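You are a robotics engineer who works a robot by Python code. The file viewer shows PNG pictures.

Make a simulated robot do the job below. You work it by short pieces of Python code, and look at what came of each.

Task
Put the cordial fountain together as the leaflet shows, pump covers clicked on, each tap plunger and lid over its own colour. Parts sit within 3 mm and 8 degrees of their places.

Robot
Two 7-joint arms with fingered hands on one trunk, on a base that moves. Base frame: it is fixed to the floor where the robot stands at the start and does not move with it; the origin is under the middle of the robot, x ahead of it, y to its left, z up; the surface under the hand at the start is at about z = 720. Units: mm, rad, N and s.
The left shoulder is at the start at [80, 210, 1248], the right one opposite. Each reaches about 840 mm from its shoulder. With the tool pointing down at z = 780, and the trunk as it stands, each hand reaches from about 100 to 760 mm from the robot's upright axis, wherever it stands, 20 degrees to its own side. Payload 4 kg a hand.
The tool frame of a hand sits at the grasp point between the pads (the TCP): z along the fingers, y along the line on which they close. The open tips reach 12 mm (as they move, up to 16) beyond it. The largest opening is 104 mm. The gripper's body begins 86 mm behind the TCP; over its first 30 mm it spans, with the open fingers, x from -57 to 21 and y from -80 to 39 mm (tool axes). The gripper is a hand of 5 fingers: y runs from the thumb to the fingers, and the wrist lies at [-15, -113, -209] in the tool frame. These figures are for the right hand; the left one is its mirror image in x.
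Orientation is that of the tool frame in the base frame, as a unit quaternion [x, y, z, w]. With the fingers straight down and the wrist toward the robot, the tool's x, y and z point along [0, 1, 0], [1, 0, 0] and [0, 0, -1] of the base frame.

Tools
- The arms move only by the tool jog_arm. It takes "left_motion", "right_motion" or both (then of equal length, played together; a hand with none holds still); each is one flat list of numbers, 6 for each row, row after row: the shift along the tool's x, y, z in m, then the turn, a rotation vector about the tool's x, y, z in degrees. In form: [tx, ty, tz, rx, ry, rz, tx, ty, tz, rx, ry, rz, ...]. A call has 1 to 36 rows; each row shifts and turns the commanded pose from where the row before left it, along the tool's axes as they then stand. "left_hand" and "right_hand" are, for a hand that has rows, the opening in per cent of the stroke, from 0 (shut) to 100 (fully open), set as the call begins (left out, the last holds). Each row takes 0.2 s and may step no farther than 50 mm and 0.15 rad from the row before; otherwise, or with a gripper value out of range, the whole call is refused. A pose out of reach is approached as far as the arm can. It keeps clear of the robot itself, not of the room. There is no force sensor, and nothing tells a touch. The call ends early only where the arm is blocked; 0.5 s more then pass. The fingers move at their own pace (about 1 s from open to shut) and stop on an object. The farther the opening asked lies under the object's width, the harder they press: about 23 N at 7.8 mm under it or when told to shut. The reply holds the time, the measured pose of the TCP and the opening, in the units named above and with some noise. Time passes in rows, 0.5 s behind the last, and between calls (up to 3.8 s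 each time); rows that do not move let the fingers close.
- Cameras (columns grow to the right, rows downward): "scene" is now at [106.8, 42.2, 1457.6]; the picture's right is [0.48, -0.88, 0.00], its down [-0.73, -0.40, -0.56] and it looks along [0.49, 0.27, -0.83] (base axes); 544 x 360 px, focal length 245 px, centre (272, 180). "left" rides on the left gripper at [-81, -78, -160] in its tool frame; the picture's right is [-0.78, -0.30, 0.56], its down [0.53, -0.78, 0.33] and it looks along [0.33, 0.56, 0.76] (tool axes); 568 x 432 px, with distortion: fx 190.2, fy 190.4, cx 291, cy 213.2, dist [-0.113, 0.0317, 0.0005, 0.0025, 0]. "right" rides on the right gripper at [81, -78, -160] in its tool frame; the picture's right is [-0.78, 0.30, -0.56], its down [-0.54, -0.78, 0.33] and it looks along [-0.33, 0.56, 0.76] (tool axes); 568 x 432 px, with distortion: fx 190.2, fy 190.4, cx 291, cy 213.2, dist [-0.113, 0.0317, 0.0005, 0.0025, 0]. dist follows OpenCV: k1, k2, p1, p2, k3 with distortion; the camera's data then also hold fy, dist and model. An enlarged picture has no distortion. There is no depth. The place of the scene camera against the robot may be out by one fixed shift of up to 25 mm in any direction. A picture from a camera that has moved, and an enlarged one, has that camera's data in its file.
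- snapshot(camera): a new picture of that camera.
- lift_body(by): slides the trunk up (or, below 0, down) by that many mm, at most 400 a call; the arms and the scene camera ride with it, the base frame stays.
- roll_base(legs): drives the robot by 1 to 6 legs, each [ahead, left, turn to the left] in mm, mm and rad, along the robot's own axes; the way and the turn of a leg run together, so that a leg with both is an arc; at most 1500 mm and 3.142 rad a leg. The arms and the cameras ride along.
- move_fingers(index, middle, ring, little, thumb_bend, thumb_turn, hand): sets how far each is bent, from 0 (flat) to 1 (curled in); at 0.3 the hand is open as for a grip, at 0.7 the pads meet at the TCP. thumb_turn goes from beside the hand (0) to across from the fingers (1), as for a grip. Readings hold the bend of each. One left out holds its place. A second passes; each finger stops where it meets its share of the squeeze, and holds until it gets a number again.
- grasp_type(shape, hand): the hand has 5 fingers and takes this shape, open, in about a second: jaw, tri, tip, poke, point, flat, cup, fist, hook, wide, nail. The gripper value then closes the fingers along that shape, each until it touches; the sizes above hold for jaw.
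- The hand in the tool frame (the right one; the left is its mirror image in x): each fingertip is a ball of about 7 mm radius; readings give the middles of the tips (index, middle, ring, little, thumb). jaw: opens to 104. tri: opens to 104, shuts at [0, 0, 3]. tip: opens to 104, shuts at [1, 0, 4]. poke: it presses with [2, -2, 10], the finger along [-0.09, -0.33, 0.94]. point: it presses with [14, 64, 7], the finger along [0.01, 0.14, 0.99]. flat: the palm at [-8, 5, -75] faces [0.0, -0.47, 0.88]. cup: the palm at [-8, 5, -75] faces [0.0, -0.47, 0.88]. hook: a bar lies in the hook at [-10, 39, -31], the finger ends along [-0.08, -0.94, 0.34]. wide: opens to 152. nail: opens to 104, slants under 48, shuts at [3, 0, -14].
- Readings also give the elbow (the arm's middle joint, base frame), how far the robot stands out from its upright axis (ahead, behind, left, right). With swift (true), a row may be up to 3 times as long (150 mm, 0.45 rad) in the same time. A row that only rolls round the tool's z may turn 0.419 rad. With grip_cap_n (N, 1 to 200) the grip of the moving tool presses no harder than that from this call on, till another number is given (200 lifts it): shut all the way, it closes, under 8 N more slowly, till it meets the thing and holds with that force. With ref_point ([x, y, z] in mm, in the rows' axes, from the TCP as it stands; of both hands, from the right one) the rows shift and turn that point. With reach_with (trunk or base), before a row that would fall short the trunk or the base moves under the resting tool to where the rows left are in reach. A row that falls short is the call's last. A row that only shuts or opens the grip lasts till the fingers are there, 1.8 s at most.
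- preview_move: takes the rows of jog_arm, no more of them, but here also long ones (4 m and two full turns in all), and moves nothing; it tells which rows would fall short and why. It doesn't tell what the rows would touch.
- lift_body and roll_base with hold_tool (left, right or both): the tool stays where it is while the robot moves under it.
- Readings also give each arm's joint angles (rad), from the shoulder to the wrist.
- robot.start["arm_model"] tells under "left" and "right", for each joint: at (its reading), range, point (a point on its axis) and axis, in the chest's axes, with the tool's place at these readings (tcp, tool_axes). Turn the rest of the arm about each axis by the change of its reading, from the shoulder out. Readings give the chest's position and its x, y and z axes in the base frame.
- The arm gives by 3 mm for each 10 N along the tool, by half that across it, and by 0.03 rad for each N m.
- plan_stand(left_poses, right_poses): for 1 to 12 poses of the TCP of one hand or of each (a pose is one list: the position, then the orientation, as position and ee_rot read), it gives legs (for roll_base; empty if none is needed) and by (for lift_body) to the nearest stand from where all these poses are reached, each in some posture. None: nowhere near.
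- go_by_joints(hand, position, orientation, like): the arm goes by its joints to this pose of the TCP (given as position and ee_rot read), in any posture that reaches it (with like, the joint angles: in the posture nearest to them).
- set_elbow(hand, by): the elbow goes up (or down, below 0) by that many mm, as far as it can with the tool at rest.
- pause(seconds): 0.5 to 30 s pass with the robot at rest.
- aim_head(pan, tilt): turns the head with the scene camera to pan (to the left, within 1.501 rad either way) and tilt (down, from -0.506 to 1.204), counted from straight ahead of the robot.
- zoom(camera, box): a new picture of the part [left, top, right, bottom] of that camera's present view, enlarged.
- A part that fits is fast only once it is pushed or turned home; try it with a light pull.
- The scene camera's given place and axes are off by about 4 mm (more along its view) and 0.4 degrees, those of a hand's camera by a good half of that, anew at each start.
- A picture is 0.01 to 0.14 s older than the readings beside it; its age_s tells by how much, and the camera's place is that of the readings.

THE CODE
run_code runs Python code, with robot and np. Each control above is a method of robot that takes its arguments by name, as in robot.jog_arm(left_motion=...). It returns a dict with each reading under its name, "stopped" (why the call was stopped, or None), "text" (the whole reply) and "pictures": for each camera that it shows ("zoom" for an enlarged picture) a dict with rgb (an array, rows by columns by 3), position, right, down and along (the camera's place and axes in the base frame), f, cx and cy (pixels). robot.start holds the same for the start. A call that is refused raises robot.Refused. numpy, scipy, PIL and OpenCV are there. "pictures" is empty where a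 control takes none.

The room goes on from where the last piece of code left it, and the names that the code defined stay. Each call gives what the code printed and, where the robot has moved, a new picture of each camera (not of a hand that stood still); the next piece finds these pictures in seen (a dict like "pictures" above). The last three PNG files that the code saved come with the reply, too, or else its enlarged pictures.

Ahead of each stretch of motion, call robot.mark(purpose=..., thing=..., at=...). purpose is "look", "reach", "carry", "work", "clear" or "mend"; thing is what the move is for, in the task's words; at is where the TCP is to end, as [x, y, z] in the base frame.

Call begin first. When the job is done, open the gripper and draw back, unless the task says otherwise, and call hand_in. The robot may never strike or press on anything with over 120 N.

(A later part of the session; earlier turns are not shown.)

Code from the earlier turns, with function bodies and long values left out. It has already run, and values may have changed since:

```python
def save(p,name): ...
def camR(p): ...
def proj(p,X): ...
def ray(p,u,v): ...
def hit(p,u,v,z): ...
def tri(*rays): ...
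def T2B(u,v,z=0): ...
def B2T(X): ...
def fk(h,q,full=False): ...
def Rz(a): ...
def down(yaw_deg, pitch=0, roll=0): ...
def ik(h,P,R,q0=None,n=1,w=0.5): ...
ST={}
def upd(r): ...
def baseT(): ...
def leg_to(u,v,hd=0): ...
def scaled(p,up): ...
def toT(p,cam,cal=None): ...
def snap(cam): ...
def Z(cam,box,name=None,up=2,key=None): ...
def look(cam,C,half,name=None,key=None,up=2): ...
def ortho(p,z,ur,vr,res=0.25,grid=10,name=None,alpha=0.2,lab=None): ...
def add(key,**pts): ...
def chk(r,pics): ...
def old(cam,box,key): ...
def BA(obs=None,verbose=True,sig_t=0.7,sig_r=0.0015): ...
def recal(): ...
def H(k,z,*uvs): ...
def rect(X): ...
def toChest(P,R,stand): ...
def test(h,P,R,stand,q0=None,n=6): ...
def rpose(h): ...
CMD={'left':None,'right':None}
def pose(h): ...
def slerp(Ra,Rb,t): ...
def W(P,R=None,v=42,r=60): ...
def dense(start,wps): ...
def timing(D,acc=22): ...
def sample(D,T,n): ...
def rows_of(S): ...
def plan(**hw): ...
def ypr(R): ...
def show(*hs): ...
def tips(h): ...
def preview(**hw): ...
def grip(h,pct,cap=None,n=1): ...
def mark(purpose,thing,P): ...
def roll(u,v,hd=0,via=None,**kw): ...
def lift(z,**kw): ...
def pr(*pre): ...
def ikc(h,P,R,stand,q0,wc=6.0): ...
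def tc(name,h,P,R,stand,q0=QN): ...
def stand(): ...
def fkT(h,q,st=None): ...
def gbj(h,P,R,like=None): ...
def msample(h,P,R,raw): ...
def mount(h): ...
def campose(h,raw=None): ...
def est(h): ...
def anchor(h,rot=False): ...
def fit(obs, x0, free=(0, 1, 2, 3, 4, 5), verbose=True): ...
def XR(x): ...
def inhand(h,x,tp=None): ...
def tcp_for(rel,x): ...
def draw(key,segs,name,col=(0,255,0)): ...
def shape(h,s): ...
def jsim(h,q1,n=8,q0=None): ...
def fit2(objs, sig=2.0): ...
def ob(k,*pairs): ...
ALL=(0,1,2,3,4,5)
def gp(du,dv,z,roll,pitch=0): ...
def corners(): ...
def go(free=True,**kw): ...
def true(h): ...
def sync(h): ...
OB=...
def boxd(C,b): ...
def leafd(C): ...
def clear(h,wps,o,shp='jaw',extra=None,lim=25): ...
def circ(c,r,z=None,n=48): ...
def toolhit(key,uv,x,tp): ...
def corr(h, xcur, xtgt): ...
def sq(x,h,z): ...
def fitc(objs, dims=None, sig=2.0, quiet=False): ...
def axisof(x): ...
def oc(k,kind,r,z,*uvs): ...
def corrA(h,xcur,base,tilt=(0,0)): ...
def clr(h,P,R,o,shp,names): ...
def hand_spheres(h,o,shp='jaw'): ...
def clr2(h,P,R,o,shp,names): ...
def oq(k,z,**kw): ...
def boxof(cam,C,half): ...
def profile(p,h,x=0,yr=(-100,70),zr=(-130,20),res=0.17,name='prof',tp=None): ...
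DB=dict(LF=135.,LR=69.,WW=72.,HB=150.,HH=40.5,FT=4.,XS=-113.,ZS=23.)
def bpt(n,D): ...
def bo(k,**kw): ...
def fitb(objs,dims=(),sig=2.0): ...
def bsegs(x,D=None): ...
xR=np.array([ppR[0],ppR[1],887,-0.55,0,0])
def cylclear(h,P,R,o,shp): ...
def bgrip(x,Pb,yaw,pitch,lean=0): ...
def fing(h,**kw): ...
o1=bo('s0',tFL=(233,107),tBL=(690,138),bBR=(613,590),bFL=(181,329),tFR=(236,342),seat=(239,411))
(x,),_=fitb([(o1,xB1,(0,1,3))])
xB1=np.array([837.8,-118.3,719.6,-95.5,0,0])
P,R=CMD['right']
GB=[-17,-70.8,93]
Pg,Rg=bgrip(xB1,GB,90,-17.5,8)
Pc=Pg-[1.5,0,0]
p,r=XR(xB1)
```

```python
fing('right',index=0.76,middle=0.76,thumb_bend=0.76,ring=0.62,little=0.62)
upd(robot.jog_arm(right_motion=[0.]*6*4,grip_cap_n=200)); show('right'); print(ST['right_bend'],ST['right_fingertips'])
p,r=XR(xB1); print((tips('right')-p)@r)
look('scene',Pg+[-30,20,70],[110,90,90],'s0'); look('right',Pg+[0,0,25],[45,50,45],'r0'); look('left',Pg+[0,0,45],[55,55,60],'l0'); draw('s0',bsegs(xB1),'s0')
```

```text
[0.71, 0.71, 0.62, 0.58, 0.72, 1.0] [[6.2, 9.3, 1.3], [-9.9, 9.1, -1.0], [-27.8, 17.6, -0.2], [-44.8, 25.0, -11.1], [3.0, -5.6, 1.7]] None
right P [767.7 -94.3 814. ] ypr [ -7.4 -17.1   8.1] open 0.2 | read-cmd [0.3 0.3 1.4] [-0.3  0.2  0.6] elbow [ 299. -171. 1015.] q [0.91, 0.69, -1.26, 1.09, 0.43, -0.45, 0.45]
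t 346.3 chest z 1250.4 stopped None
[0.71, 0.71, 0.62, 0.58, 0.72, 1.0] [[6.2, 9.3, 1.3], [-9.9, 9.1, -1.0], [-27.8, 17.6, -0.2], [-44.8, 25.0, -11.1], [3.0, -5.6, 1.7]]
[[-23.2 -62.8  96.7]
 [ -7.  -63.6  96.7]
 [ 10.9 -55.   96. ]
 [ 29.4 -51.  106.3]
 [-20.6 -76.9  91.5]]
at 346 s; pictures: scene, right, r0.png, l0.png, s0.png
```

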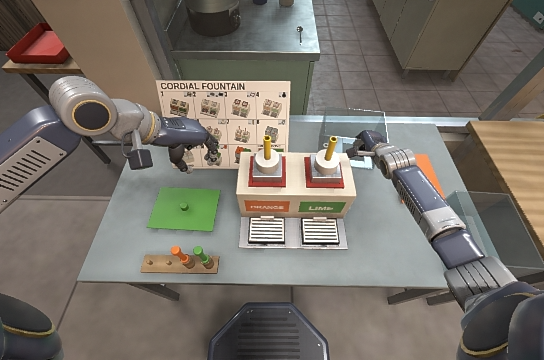

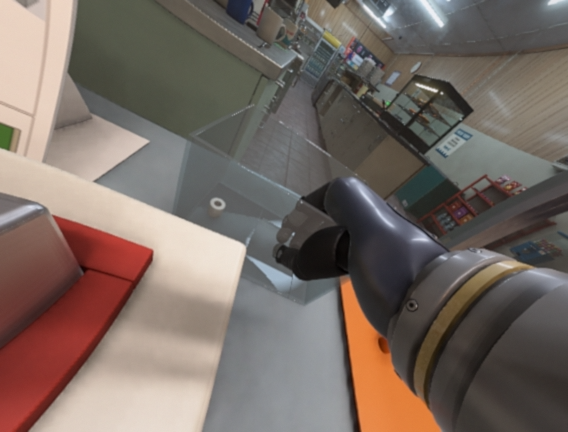

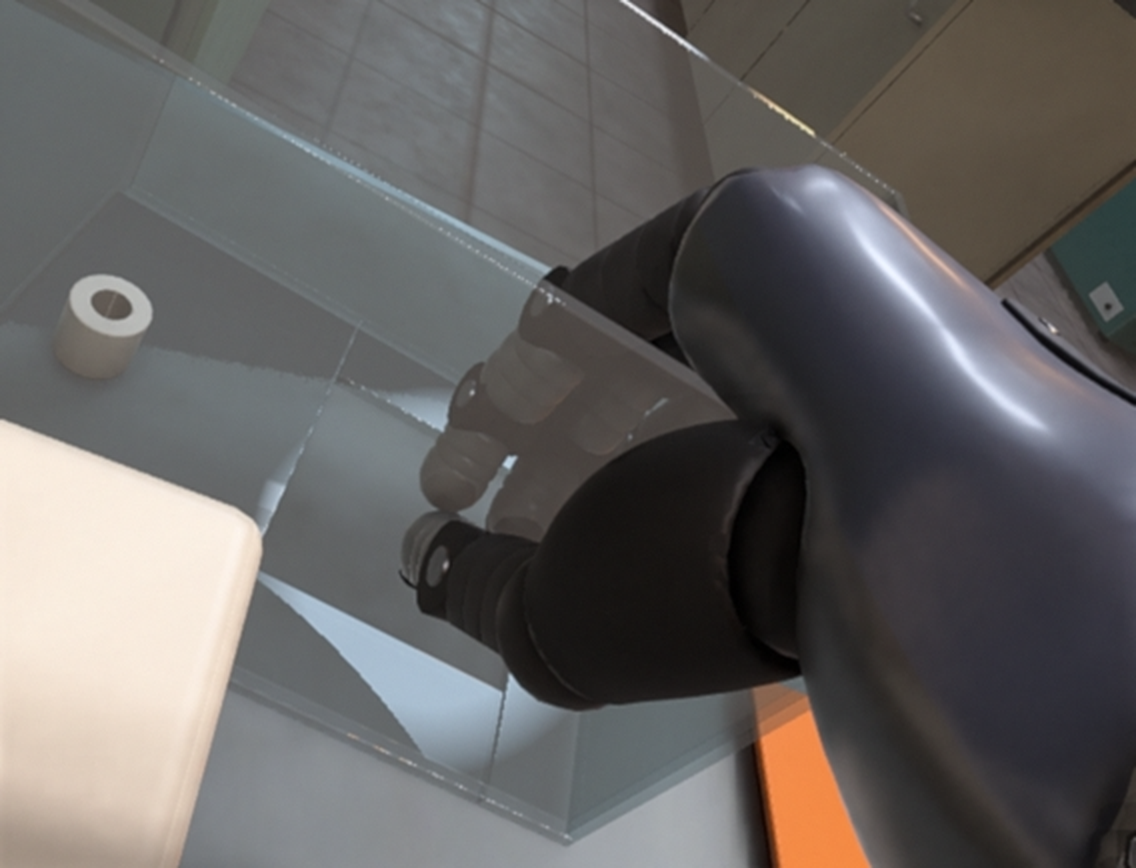

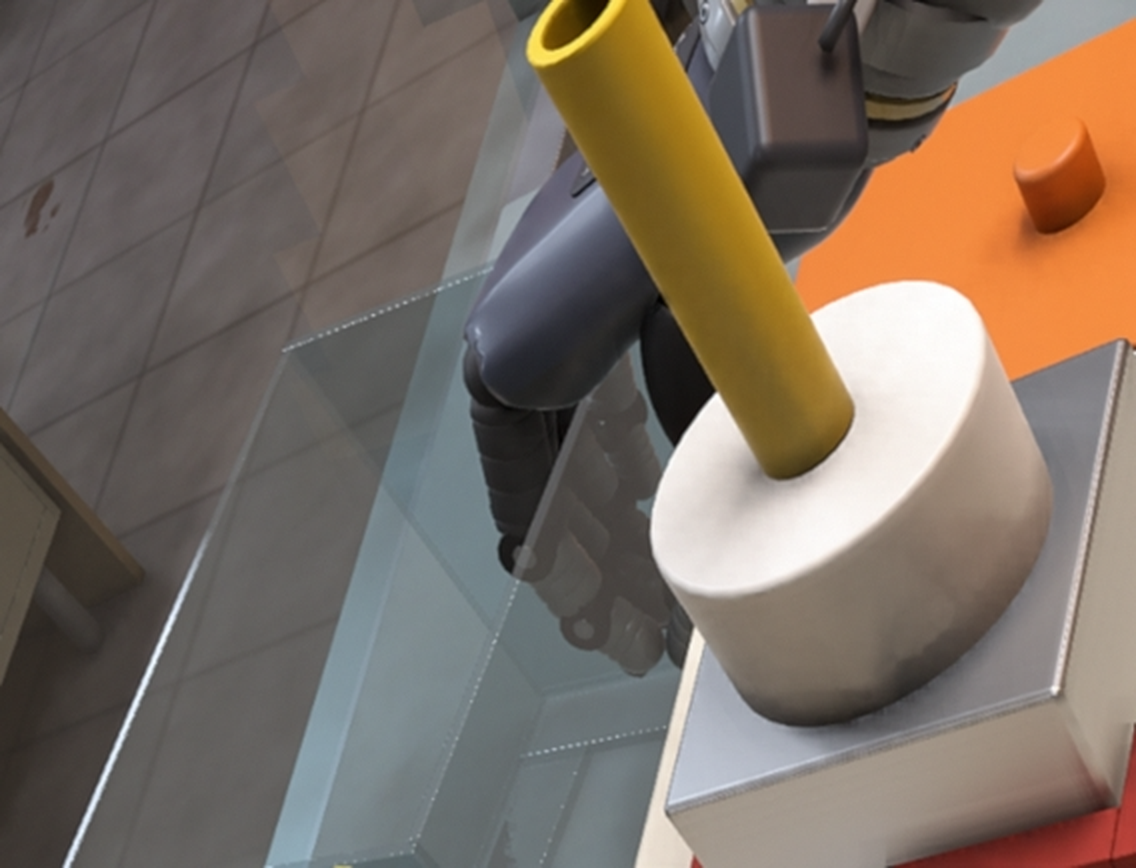

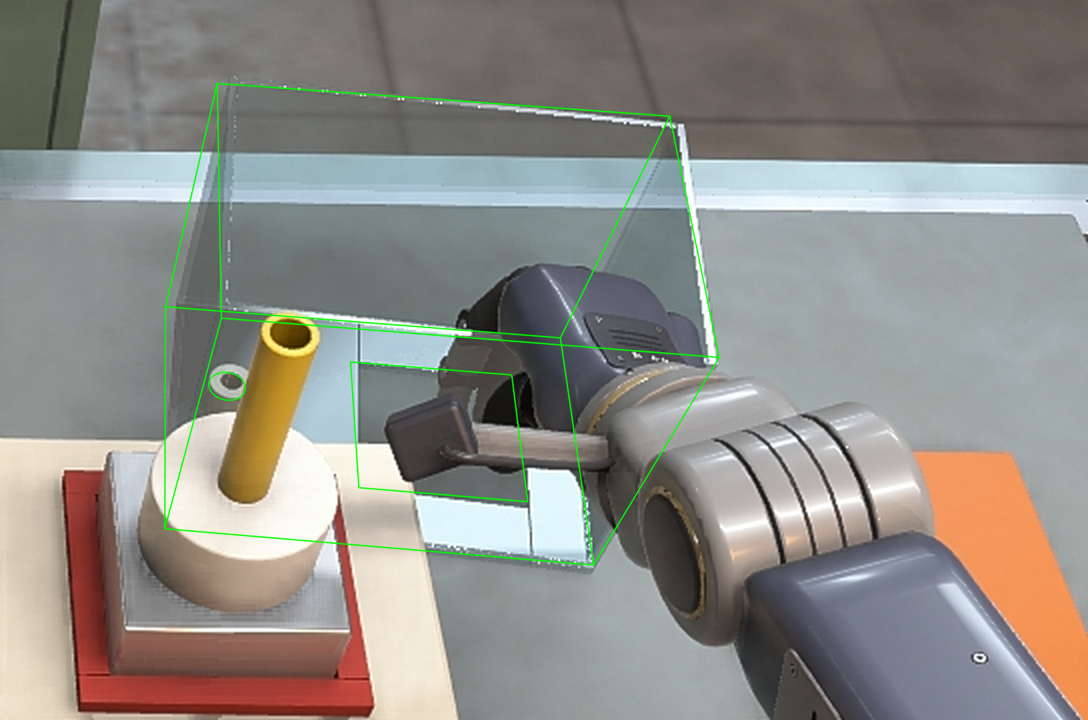

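```python
P,R=CMD['right']
mark('carry','clear bowl to the lime side',bgrip(xR,GB,90,-17.5,8)[0])
go(right=[W(P+[0,0,10],R,v=3),W(P+[0,0,28],R,v=6)],post=2,free=False); print(ST['right_bend'],ST['right_fingertips'])
look('scene',[838,-85,815],[85,110,85],'s0'); look('right',[838,-85,815],[80,110,80],'r0')
```

```text
7 rows: every row is in reach
right P [767.6 -94.2 840.3] ypr [ -8.2 -17.1   8.6] open 0.7 | read-cmd [ 0.2  0.4 -0.3] [ 0.3  0.2 -0.1] elbow [ 298. -174. 1014.] q [0.93, 0.7, -1.25, 1.18, 0.44, -0.53, 0.45]
t 348.2 chest z 1251.1 stopped None
   cam-cmd right [ 1.3 -0.5  0.4]
[0.7, 0.72, 0.62, 0.65, 0.71, 1.0] [[6.7, 10.0, 0.2], [-11.1, 7.0, -2.1], [-27.8, 17.6, -0.2], [-41.9, 15.8, -11.8], [4.1, -5.1, 2.1]]
at 348 s; pictures: scene, right, s0.png, r0.png
```

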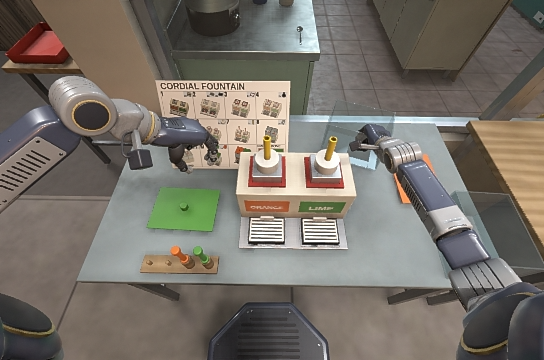

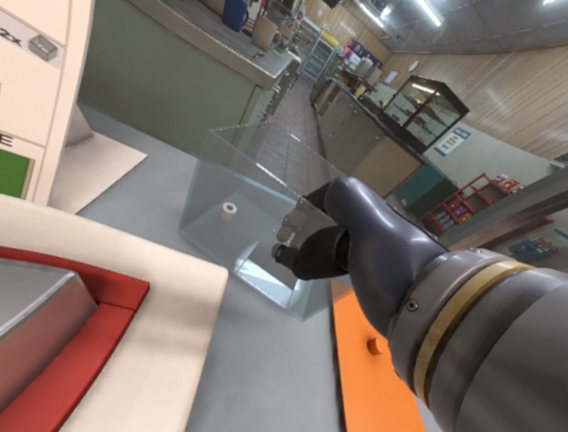

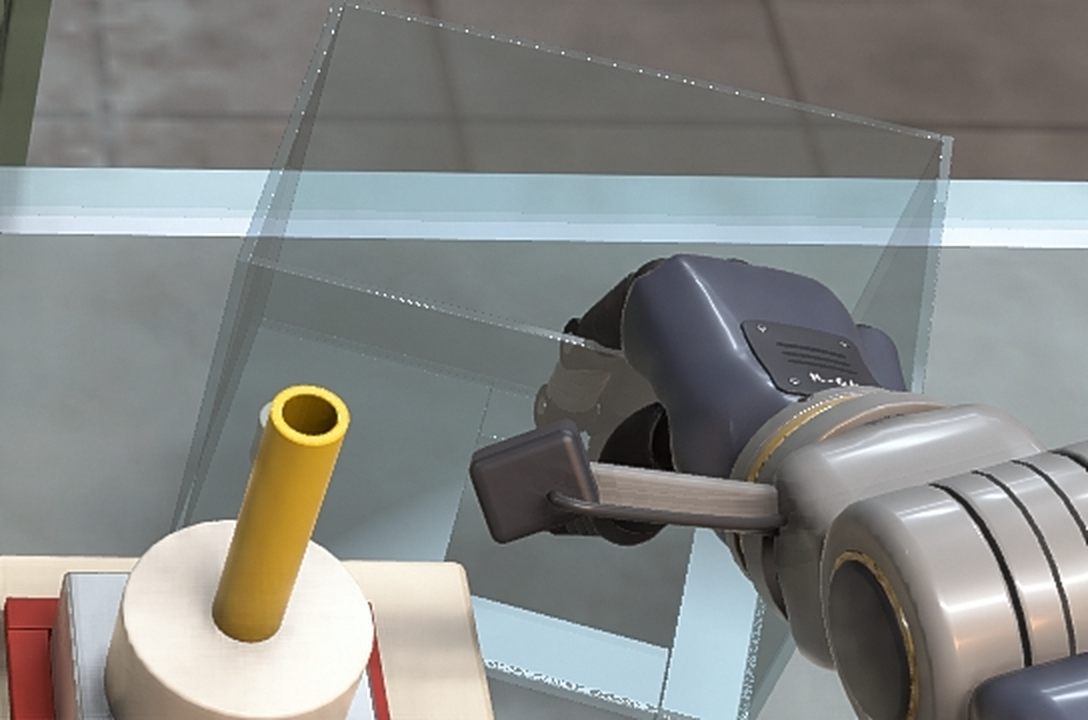

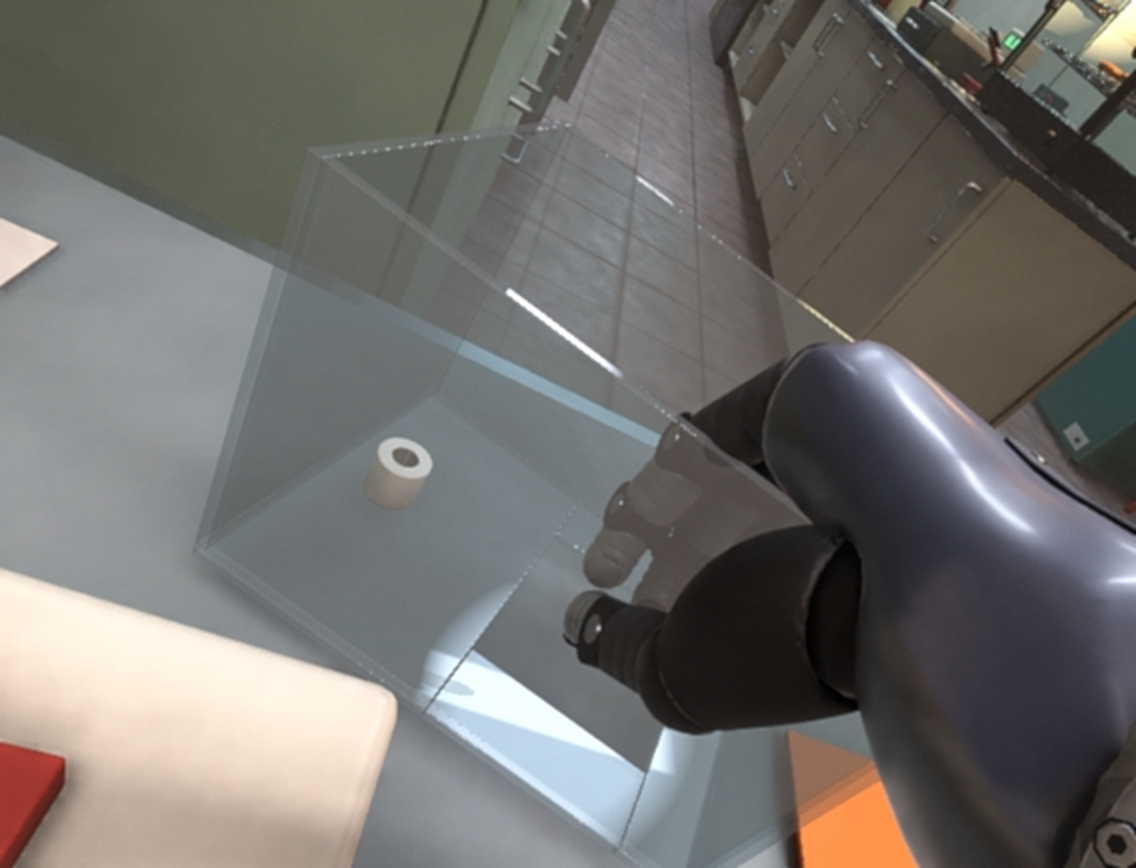

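```python
o1=bo('s0',tFL=(332,2),tBL=(953,137),tFR=(237,259),hBR=(668,650),hFL=(481,434))+bo('r0',tFR=(310,149),bFR=(192,551),tFL=(569,120),seat=(405,457),hBR=(644,773),hFR=(468,651),hFL=(556,533))
(x,),_=fitb([(o1,xB1+[0,0,20,-10,0,0],ALL)]); draw('r0',bsegs(x),'d1'); draw('s0',bsegs(x),'d2')
p,r=XR(x); print([round((p+r@bpt('b'+c,DB))[2],1) for c in('FL','FR','BL','BR')]); print((tips('right')-p)@r); xa=x; rel_a=inhand('right',x)
```

```text
fit [ 823.3 -133.3  741.7 -110.6   -0.7   -3.9]
{}
res [('s0', 'tFL', 6), ('s0', 'tBL', 4), ('s0', 'tFR', 1), ('s0', 'hBR', 1), ('s0', 'hFL', 3), ('r0', 'tFR', 1), ('r0', 'bFR', 2), ('r0', 'tFL', 6), ('r0', 'seat', 0), ('r0', 'hBR', 2), ('r0', 'hFR', 5), ('r0', 'hFL', 1)] shifts {'s0': [0.8, -0.8, 1.2], 'r0': [-0.8, 0.8, -1.2]}
[np.float64(735.1), np.float64(744.9), np.float64(737.6), np.float64(747.4)]
[[-24.2 -65.   98.5]
 [ -6.1 -63.7  97.1]
 [  7.3 -49.   96.9]
 [ 23.6 -50.6 105. ]
 [-19.1 -77.5  91. ]]
at 348 s; pictures: d1.png, d2.png
```

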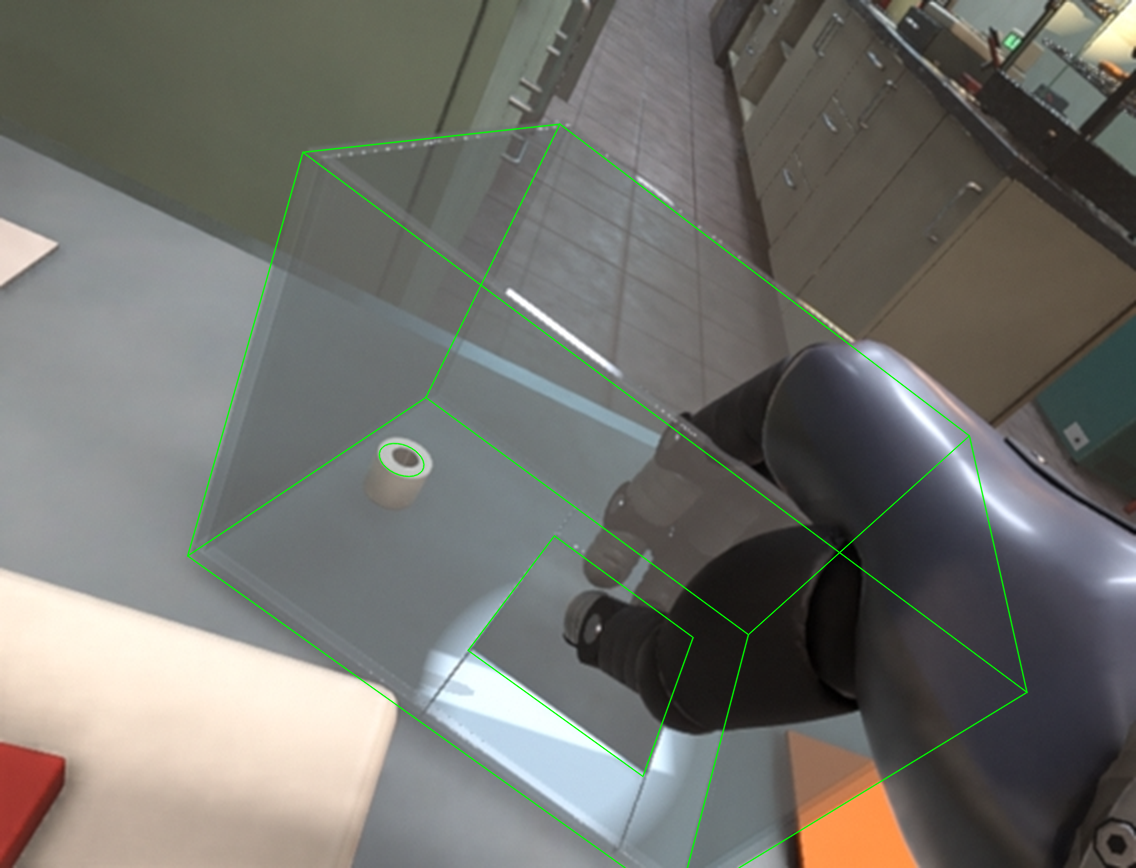

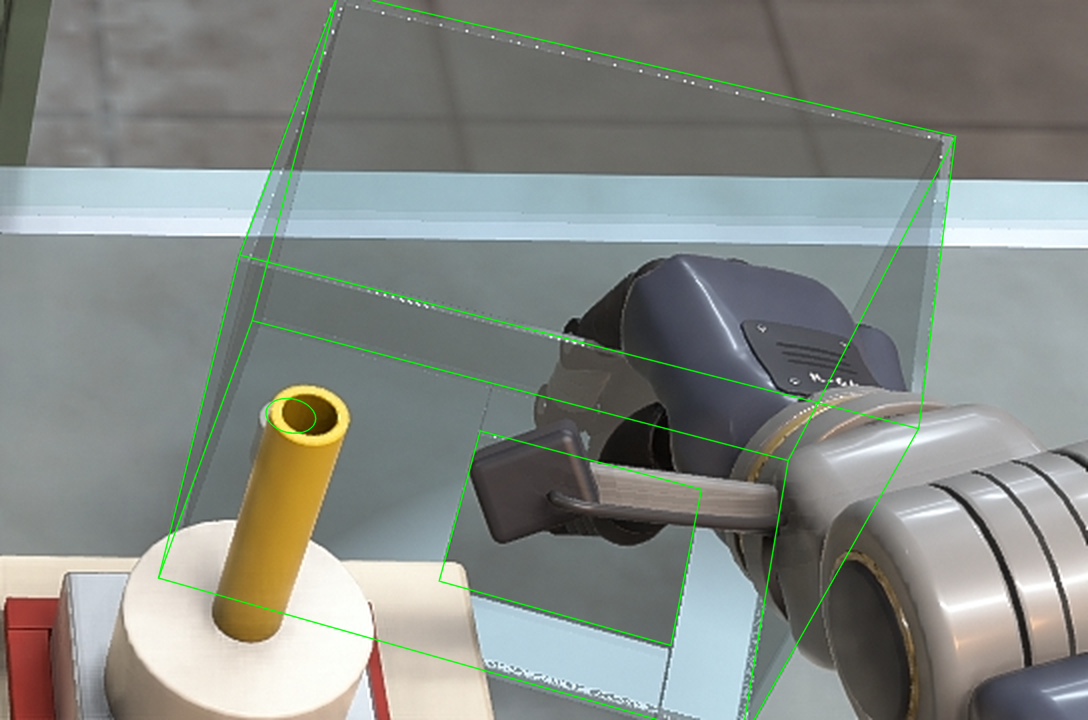

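```python
def bowlpts():
    xs=np.linspace(-DB['LF'],DB['LR'],12); ys=np.linspace(-DB['WW'],DB['WW'],9); zs=np.linspace(0,DB['HB'],7); S=[]
    for z in zs:
        S+=[(x,s*DB['WW'],z) for x in xs for s in(-1,1)]+[(x,y,z) for y in ys for x in(-DB['LF'],DB['LR'])]
    S+=[(x,y,0) for x in xs for y in ys if max(abs(x),abs(y))>41]
    return np.array(S)
def bclear(h,wps,rel,lim=40,skip=()):
    B=bowlpts()@rel[1].T+rel[0]; best={}
    for P,R,_ in dense(pose(h),wps):
        X=B@R.T+P
        for n in list(OB)+['leaflet']:
            if n in skip: continue
            d=(leafd(X) if n=='leaflet' else boxd(X,OB[n])).min()
            if n not in best or d<best[n][0]: best[n]=(d,P.round().tolist())
    for n,b in best.items():
        if b[0]<lim: print('  bowl near',n,'%.0f'%b[0],'at',b[1])
OB.pop('B1',None)
def T_(x): return tcp_for(rel_a,np.array(x,float))
way=[[825,-135,800,-108,0,0],[815,-130,940,-100,0,0],[775,-90,1035,-70,0,0],[700,-5,1050,-30,0,0],[xR[0],xR[1],1040,-0.55,0,0]]
wr=[W(*T_(x),v=30,r=35) for x in way]
for w in wr: print(w['P'].round(),ypr(w['R']))
bclear('right',wr,rel_a); clear('right',wr,10,'jaw')
q=np.array(ST['right_joint angles'])
for w in wr: q=tc('w','right',w['P'],w['R'],stand(),q)
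q=tc('place','right',*T_(xR),stand(),q)
preview(right=wr+[W(*T_(xR))])
```

```text
[762. -98. 895.] [ -5.5 -21.1   8.5]
[ 747. -102. 1035.] [  2.5 -21.1   8.5]
[ 702. -100. 1130.] [ 32.5 -21.1   8.5]
[ 651.  -59. 1145.] [ 72.5 -21.1   8.5]
[ 615.  -26. 1135.] [102.  -21.1   8.5]
  bowl near tuR 20 at [684.0, -86.0, 1134.0]
  near pinR 11 at [767.0, -95.0, 841.0] part [86.0, -86.0, -171.0]
w err 0.0 [0.5, 0.44, -0.3, 1.34, 0.43, -0.77, -0.19] margin 1.23 elbow [293. -70. 970.]
w err 0.0 [0.87, 0.77, -0.74, 1.54, 0.73, -1.07, -0.0] margin 0.94 elbow [ 317. -172. 1023.]
w err 0.0 [1.05, 1.16, -0.87, 1.37, 1.56, -1.26, -0.46] margin 0.75 elbow [ 322. -254. 1119.]
w err 0.1 [0.92, 1.37, -1.0, 1.04, 2.09, -1.65, -1.03] margin 0.36 elbow [ 363. -254. 1179.]
w err 0.3 [0.74, 1.48, -1.2, 0.85, 2.31, -1.93, -1.37] margin 0.08 elbow [ 407. -227. 1215.]
place err 0.2 [0.73, 1.24, -1.32, 0.76, 2.14, -1.82, -1.66] margin 0.19 elbow [ 397. -214. 1147.]
25 rows: every row is in reach
at 348 s; pictures: scene
```

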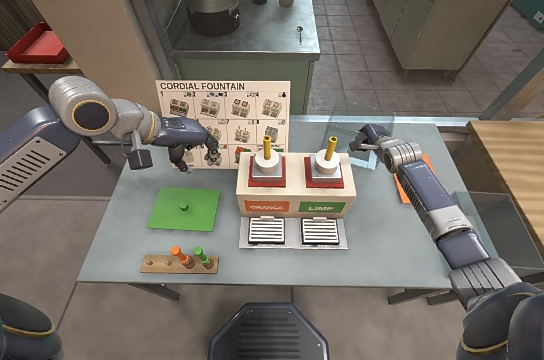

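```python
q0=np.array([0.9,1.3,-1.1,1.3,2.0,-1.5,-1.0])
for st in [(119,198,0,1251),(119,198,0,1350),(200,198,0,1251),(200,198,0,1330),(119,198,0.25,1251),(170,150,0.25,1251),(170,100,0.35,1251),(200,120,0.2,1300),(170,130,0.3,1320)]:
    print(st); q=tc('  over','right',*T_([xR[0],xR[1],1040,-0.55,0,0]),st,q0); tc('  place','right',*T_(xR),st,q)
print(ST['stands out'])
```

```text
(119, 198, 0, 1251)
  over err 0.3 [0.73, 1.48, -1.2, 0.84, 2.31, -1.93, -1.37] margin 0.08 elbow [ 406. -227. 1215.]
  place err 0.2 [0.72, 1.24, -1.32, 0.75, 2.14, -1.82, -1.66] margin 0.19 elbow [ 397. -213. 1147.]
(119, 198, 0, 1350)
  over err 0.2 [0.74, 1.32, -1.3, 0.82, 2.21, -1.85, -1.55] margin 0.16 elbow [ 398. -223. 1270.]
  place err 0.4 [0.59, 1.09, -1.24, 0.48, 1.96, -1.8, -1.9] margin 0.21 elbow [ 405. -175. 1204.]
(200, 198, 0, 1251)
  over err 0.2 [1.01, 1.42, -1.23, 1.28, 2.38, -1.83, -1.23] margin 0.18 elbow [ 421. -272. 1197.]
  place err 0.1 [1.03, 1.19, -1.47, 1.21, 2.19, -1.7, -1.54] margin 0.31 elbow [ 405. -261. 1136.]
(200, 198, 0, 1330)
  over err 0.2 [1.03, 1.31, -1.37, 1.28, 2.29, -1.75, -1.39] margin 0.26 elbow [ 409. -271. 1246.]
  place err 0.1 [0.99, 1.06, -1.51, 1.07, 2.07, -1.67, -1.7] margin 0.34 elbow [ 404. -242. 1180.]
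(119, 198, 0.25, 1251)
  over err 0.2 [1.18, 1.46, -1.24, 1.07, 2.37, -1.91, -1.34] margin 0.09 elbow [ 409. -237. 1209.]
  place err 0.2 [1.19, 1.23, -1.43, 0.99, 2.2, -1.79, -1.63] margin 0.22 elbow [ 399. -225. 1146.]
(170, 150, 0.25, 1251)
  over err 0.2 [1.27, 1.36, -1.19, 1.41, 2.35, -1.78, -1.14] margin 0.22 elbow [ 434. -294. 1180.]
  place err 0.1 [1.32, 1.15, -1.47, 1.34, 2.16, -1.65, -1.46] margin 0.36 elbow [ 411. -284. 1125.]
(170, 100, 0.35, 1251)
  over err 0.1 [1.35, 1.29, -1.13, 1.55, 2.29, -1.72, -1.02] margin 0.28 elbow [ 456. -321. 1159.]
  place err 0.1 [1.43, 1.09, -1.47, 1.48, 2.1, -1.59, -1.36] margin 0.42 elbow [ 423. -314. 1108.]
(200, 120, 0.2, 1300)
  over err 0.1 [1.25, 1.24, -1.28, 1.56, 2.25, -1.66, -1.14] margin 0.35 elbow [ 442. -326. 1196.]
  place err 0.1 [1.29, 1.02, -1.55, 1.41, 2.04, -1.55, -1.47] margin 0.46 elbow [ 419. -306. 1140.]
(170, 130, 0.3, 1320)
  over err 0.1 [1.37, 1.24, -1.32, 1.48, 2.25, -1.69, -1.24] margin 0.31 elbow [ 427. -305. 1217.]
  place err 0.1 [1.37, 1.02, -1.55, 1.29, 2.05, -1.59, -1.57] margin 0.42 elbow [ 412. -282. 1160.]
[689.0, 270.0, 546.0, 444.0]
at 348 s; pictures: none, as the robot has not moved
```

```python
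fing('right',middle=0.715)
look('scene',[838,-85,825],[90,115,90],'s0'); look('right',[838,-85,815],[80,110,80],'r0'); draw('r0',bsegs(xa),'r0'); draw('s0',bsegs(xa),'s0')
```

```text
[0.7, 0.7, 0.62, 0.65, 0.71, 1.0] [[6.7, 10.0, 0.2], [-11.4, 4.9, 3.7], [-27.8, 17.6, -0.2], [-41.9, 15.8, -11.8], [3.7, -6.0, 2.3]] None
at 349 s; pictures: scene, r0.png, s0.png
```

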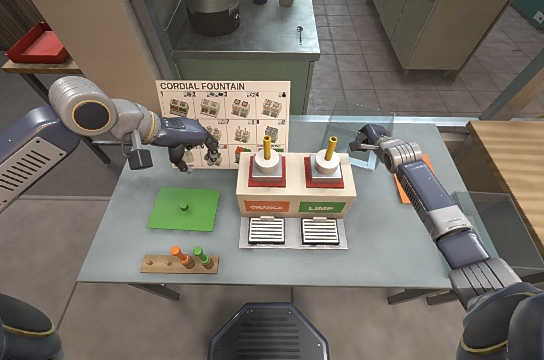

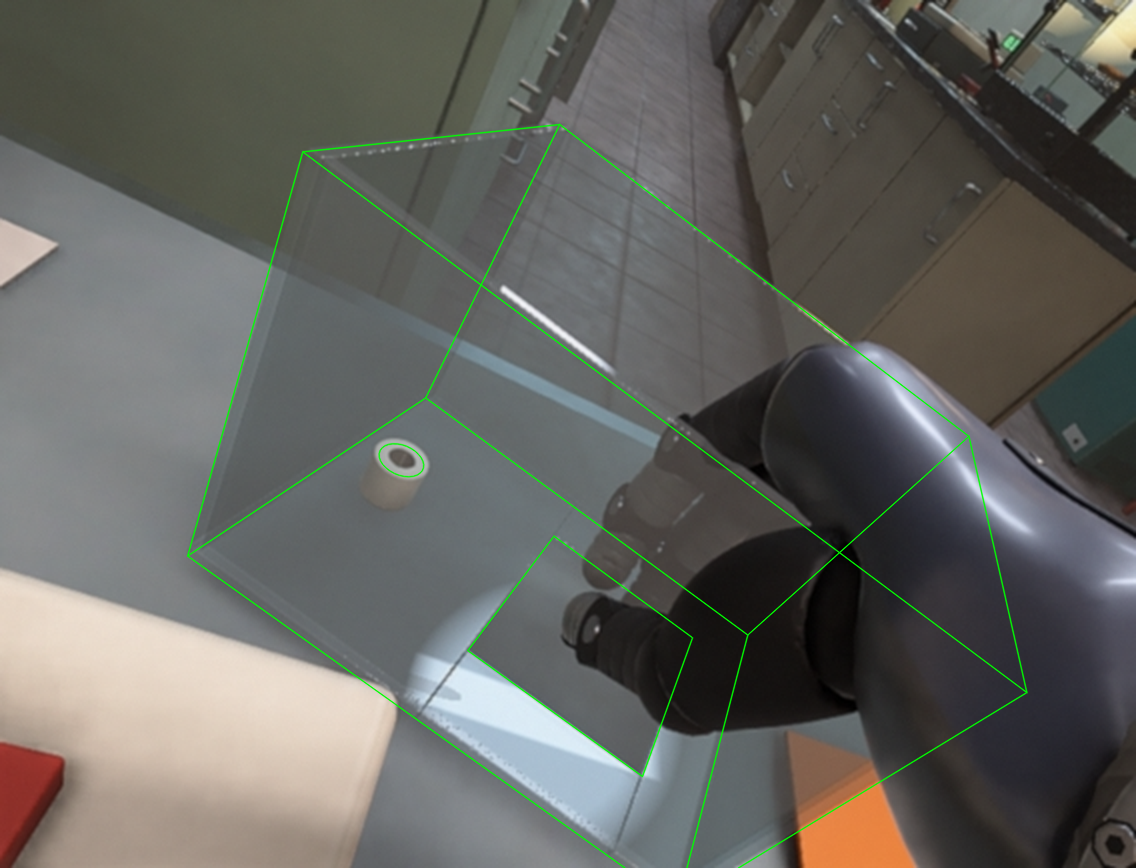

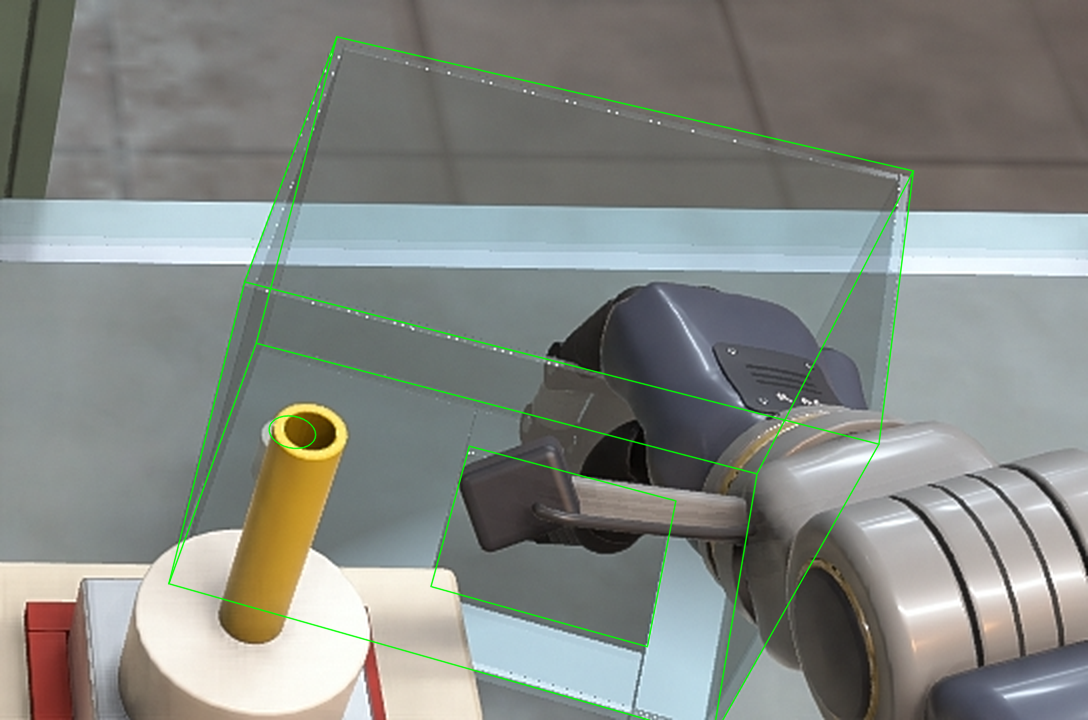

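```python
way=[[825,-138,800,-108,0,0],[818,-135,950,-100,0,0],[785,-100,1045,-75,0,0],[705,-10,1055,-30,0,0],[xR[0],xR[1],1045,-0.55,0,0]]
wr=[W(*T_(x),v=24,r=25) for x in way]; wr[0]['v']=14
S,n=plan(right=wr); print(n)
bclear('right',wr,rel_a)
mark('carry','clear bowl to the lime side',T_(xR)[0])
go(right=wr,post=2); print(ST['right_fingertips'])
C=[600,45,1110]
look('scene',C,[115,85,95],'s0'); look('right',C,[115,85,95],'r0'); look('left',C,[115,85,95],'l0')
```

```text
25
  bowl near tuR 27 at [628.0, -39.0, 1143.0]
25 rows: every row is in reach
right P [ 613.6  -25.7 1139. ] ypr [102.  -21.2   8.6] open 0.7 | read-cmd [-1.6  0.6 -0.7] [0.1 0.1 0.1] elbow [ 410. -219. 1196.] q [0.73, 1.43, -1.05, 0.87, 2.2, -1.98, -1.31]
t 355.7 chest z 1249.4 stopped None
   cam-cmd right [-3.  -0.9 -0.2]
[[6.7, 10.0, 0.2], [-11.0, 3.5, 5.2], [-27.8, 17.6, -0.2], [-41.9, 15.8, -11.8], [4.4, -5.6, 3.1]]
at 356 s; pictures: scene, right, s0.png, r0.png, l0.png
```

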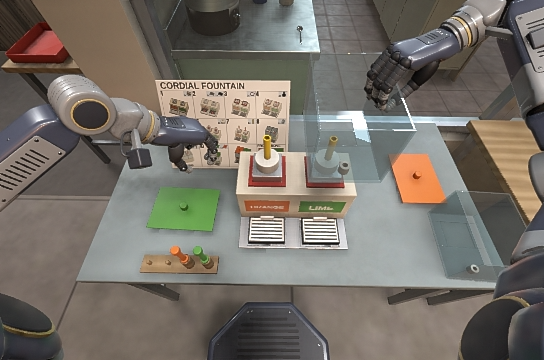

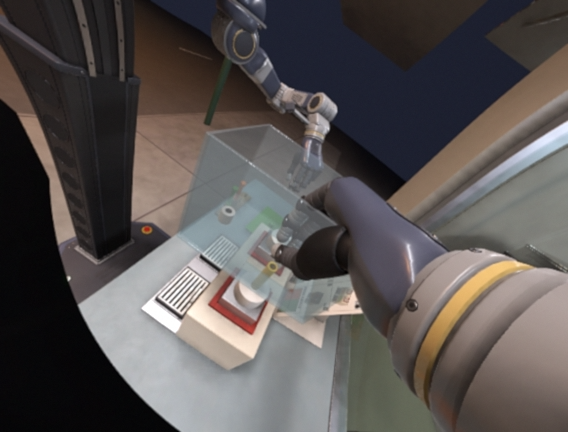

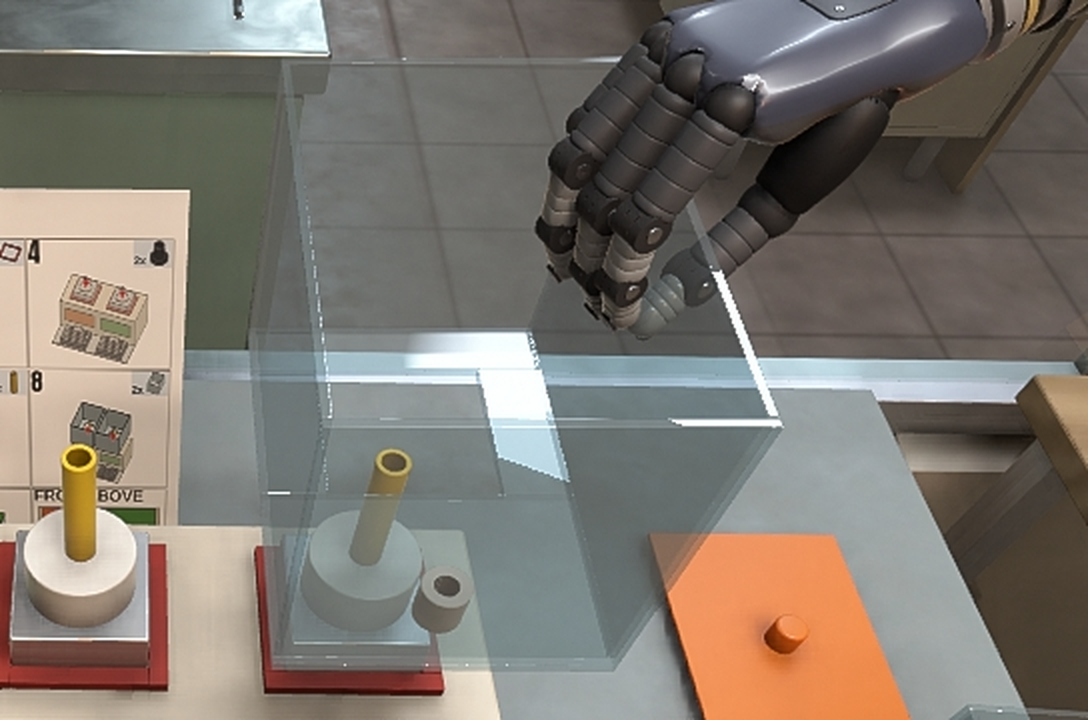

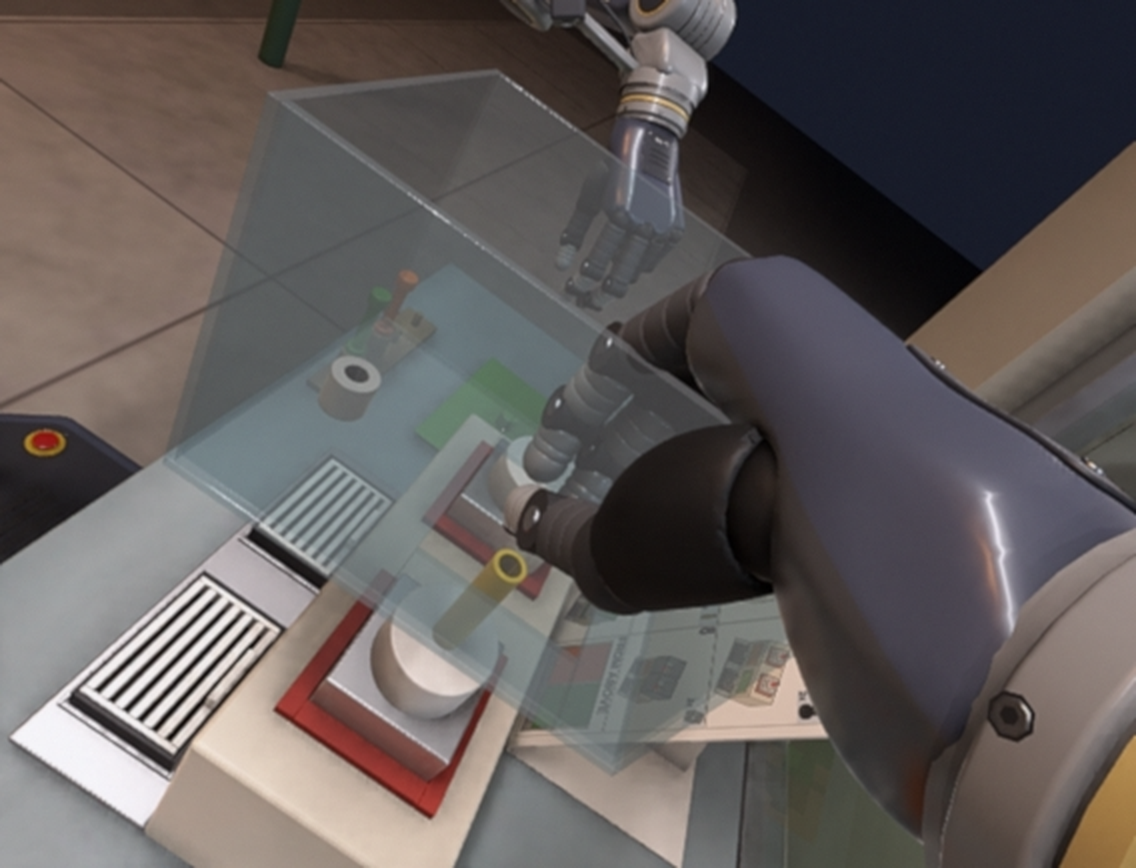

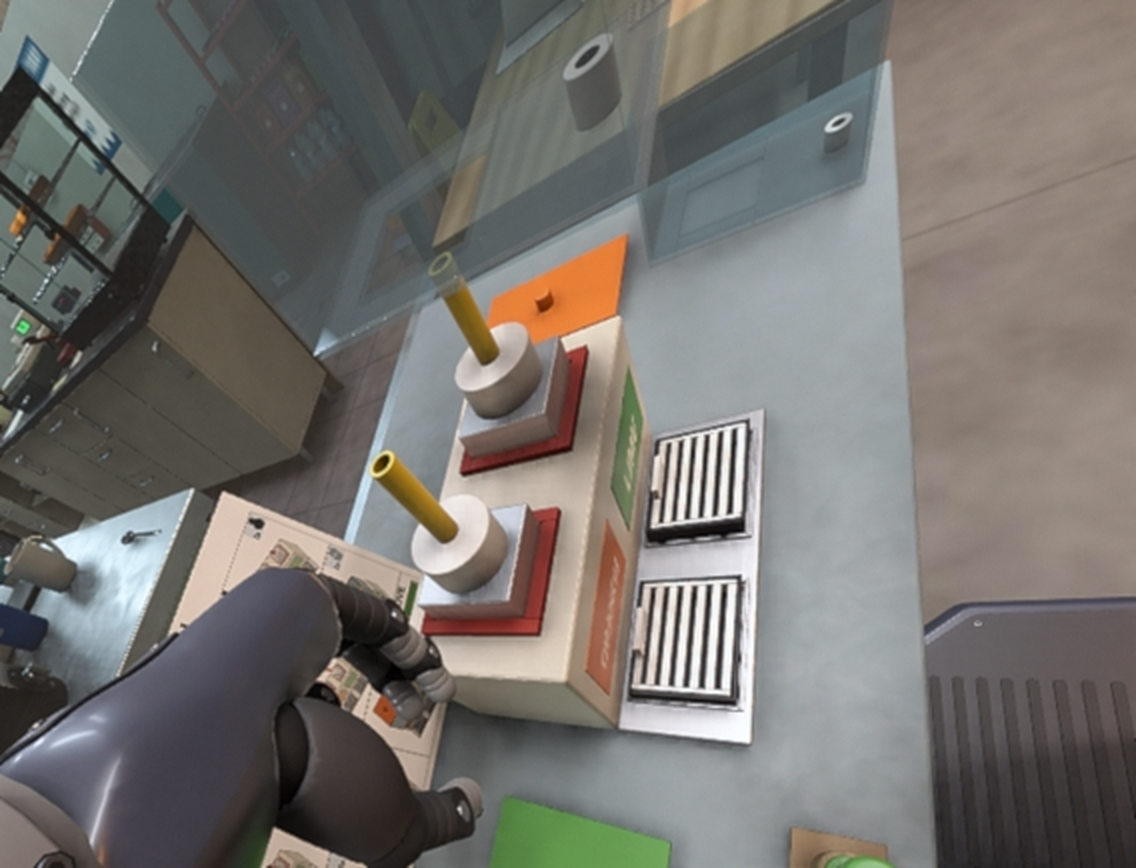

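```python
o1=bo('s0',tBL=(281,59),tFR=(782,426),tFL=(325,426),bFR=(612,670),bFL=(272,668),bBL=(250,334),seat=(447,585),hBR=(478,369),hFR=(503,494))+bo('r0',tFR=(269,93),tFL=(498,69),bFR=(164,459),bBR=(613,773),seat=(356,374))+bo('l0',bBL=(314,356),bFL=(641,192),seat=(587,57))
(x,),_=fitb([(o1,[631,45,1045,0,0,0],ALL)]); draw('r0',bsegs(x),'d1'); draw('s0',bsegs(x),'d2'); draw('l0',bsegs(x),'d3')
p,r=XR(x); print((tips('right')-p)@r); xa=x
```

```text
fit [ 630.6   44.2 1041.6   -0.6   -0.8   -0.9]
{}
res [('s0', 'tBL', 1), ('s0', 'tFR', 2), ('s0', 'tFL', 1), ('s0', 'bFR', 1), ('s0', 'bFL', 1), ('s0', 'bBL', 2), ('s0', 'seat', 0), ('s0', 'hBR', 1), ('s0', 'hFR', 1), ('r0', 'tFR', 1), ('r0', 'tFL', 1), ('r0', 'bFR', 1), ('r0', 'bBR', 1), ('r0', 'seat', 3), ('l0', 'bBL', 4), ('l0', 'bFL', 1), ('l0', 'seat', 4)] shifts {'s0': [0.0, -0.8, 0.4], 'r0': [0.9, 0.6, -0.8], 'l0': [-0.9, 0.2, 0.4]}
[[-23.3 -64.3 101.1]
 [ -6.4 -63.7  91.5]
 [  8.1 -48.2  99.2]
 [ 24.6 -49.8 107.1]
 [-18.7 -76.8  92.2]]
at 356 s; pictures: d1.png, d2.png, d3.png
```

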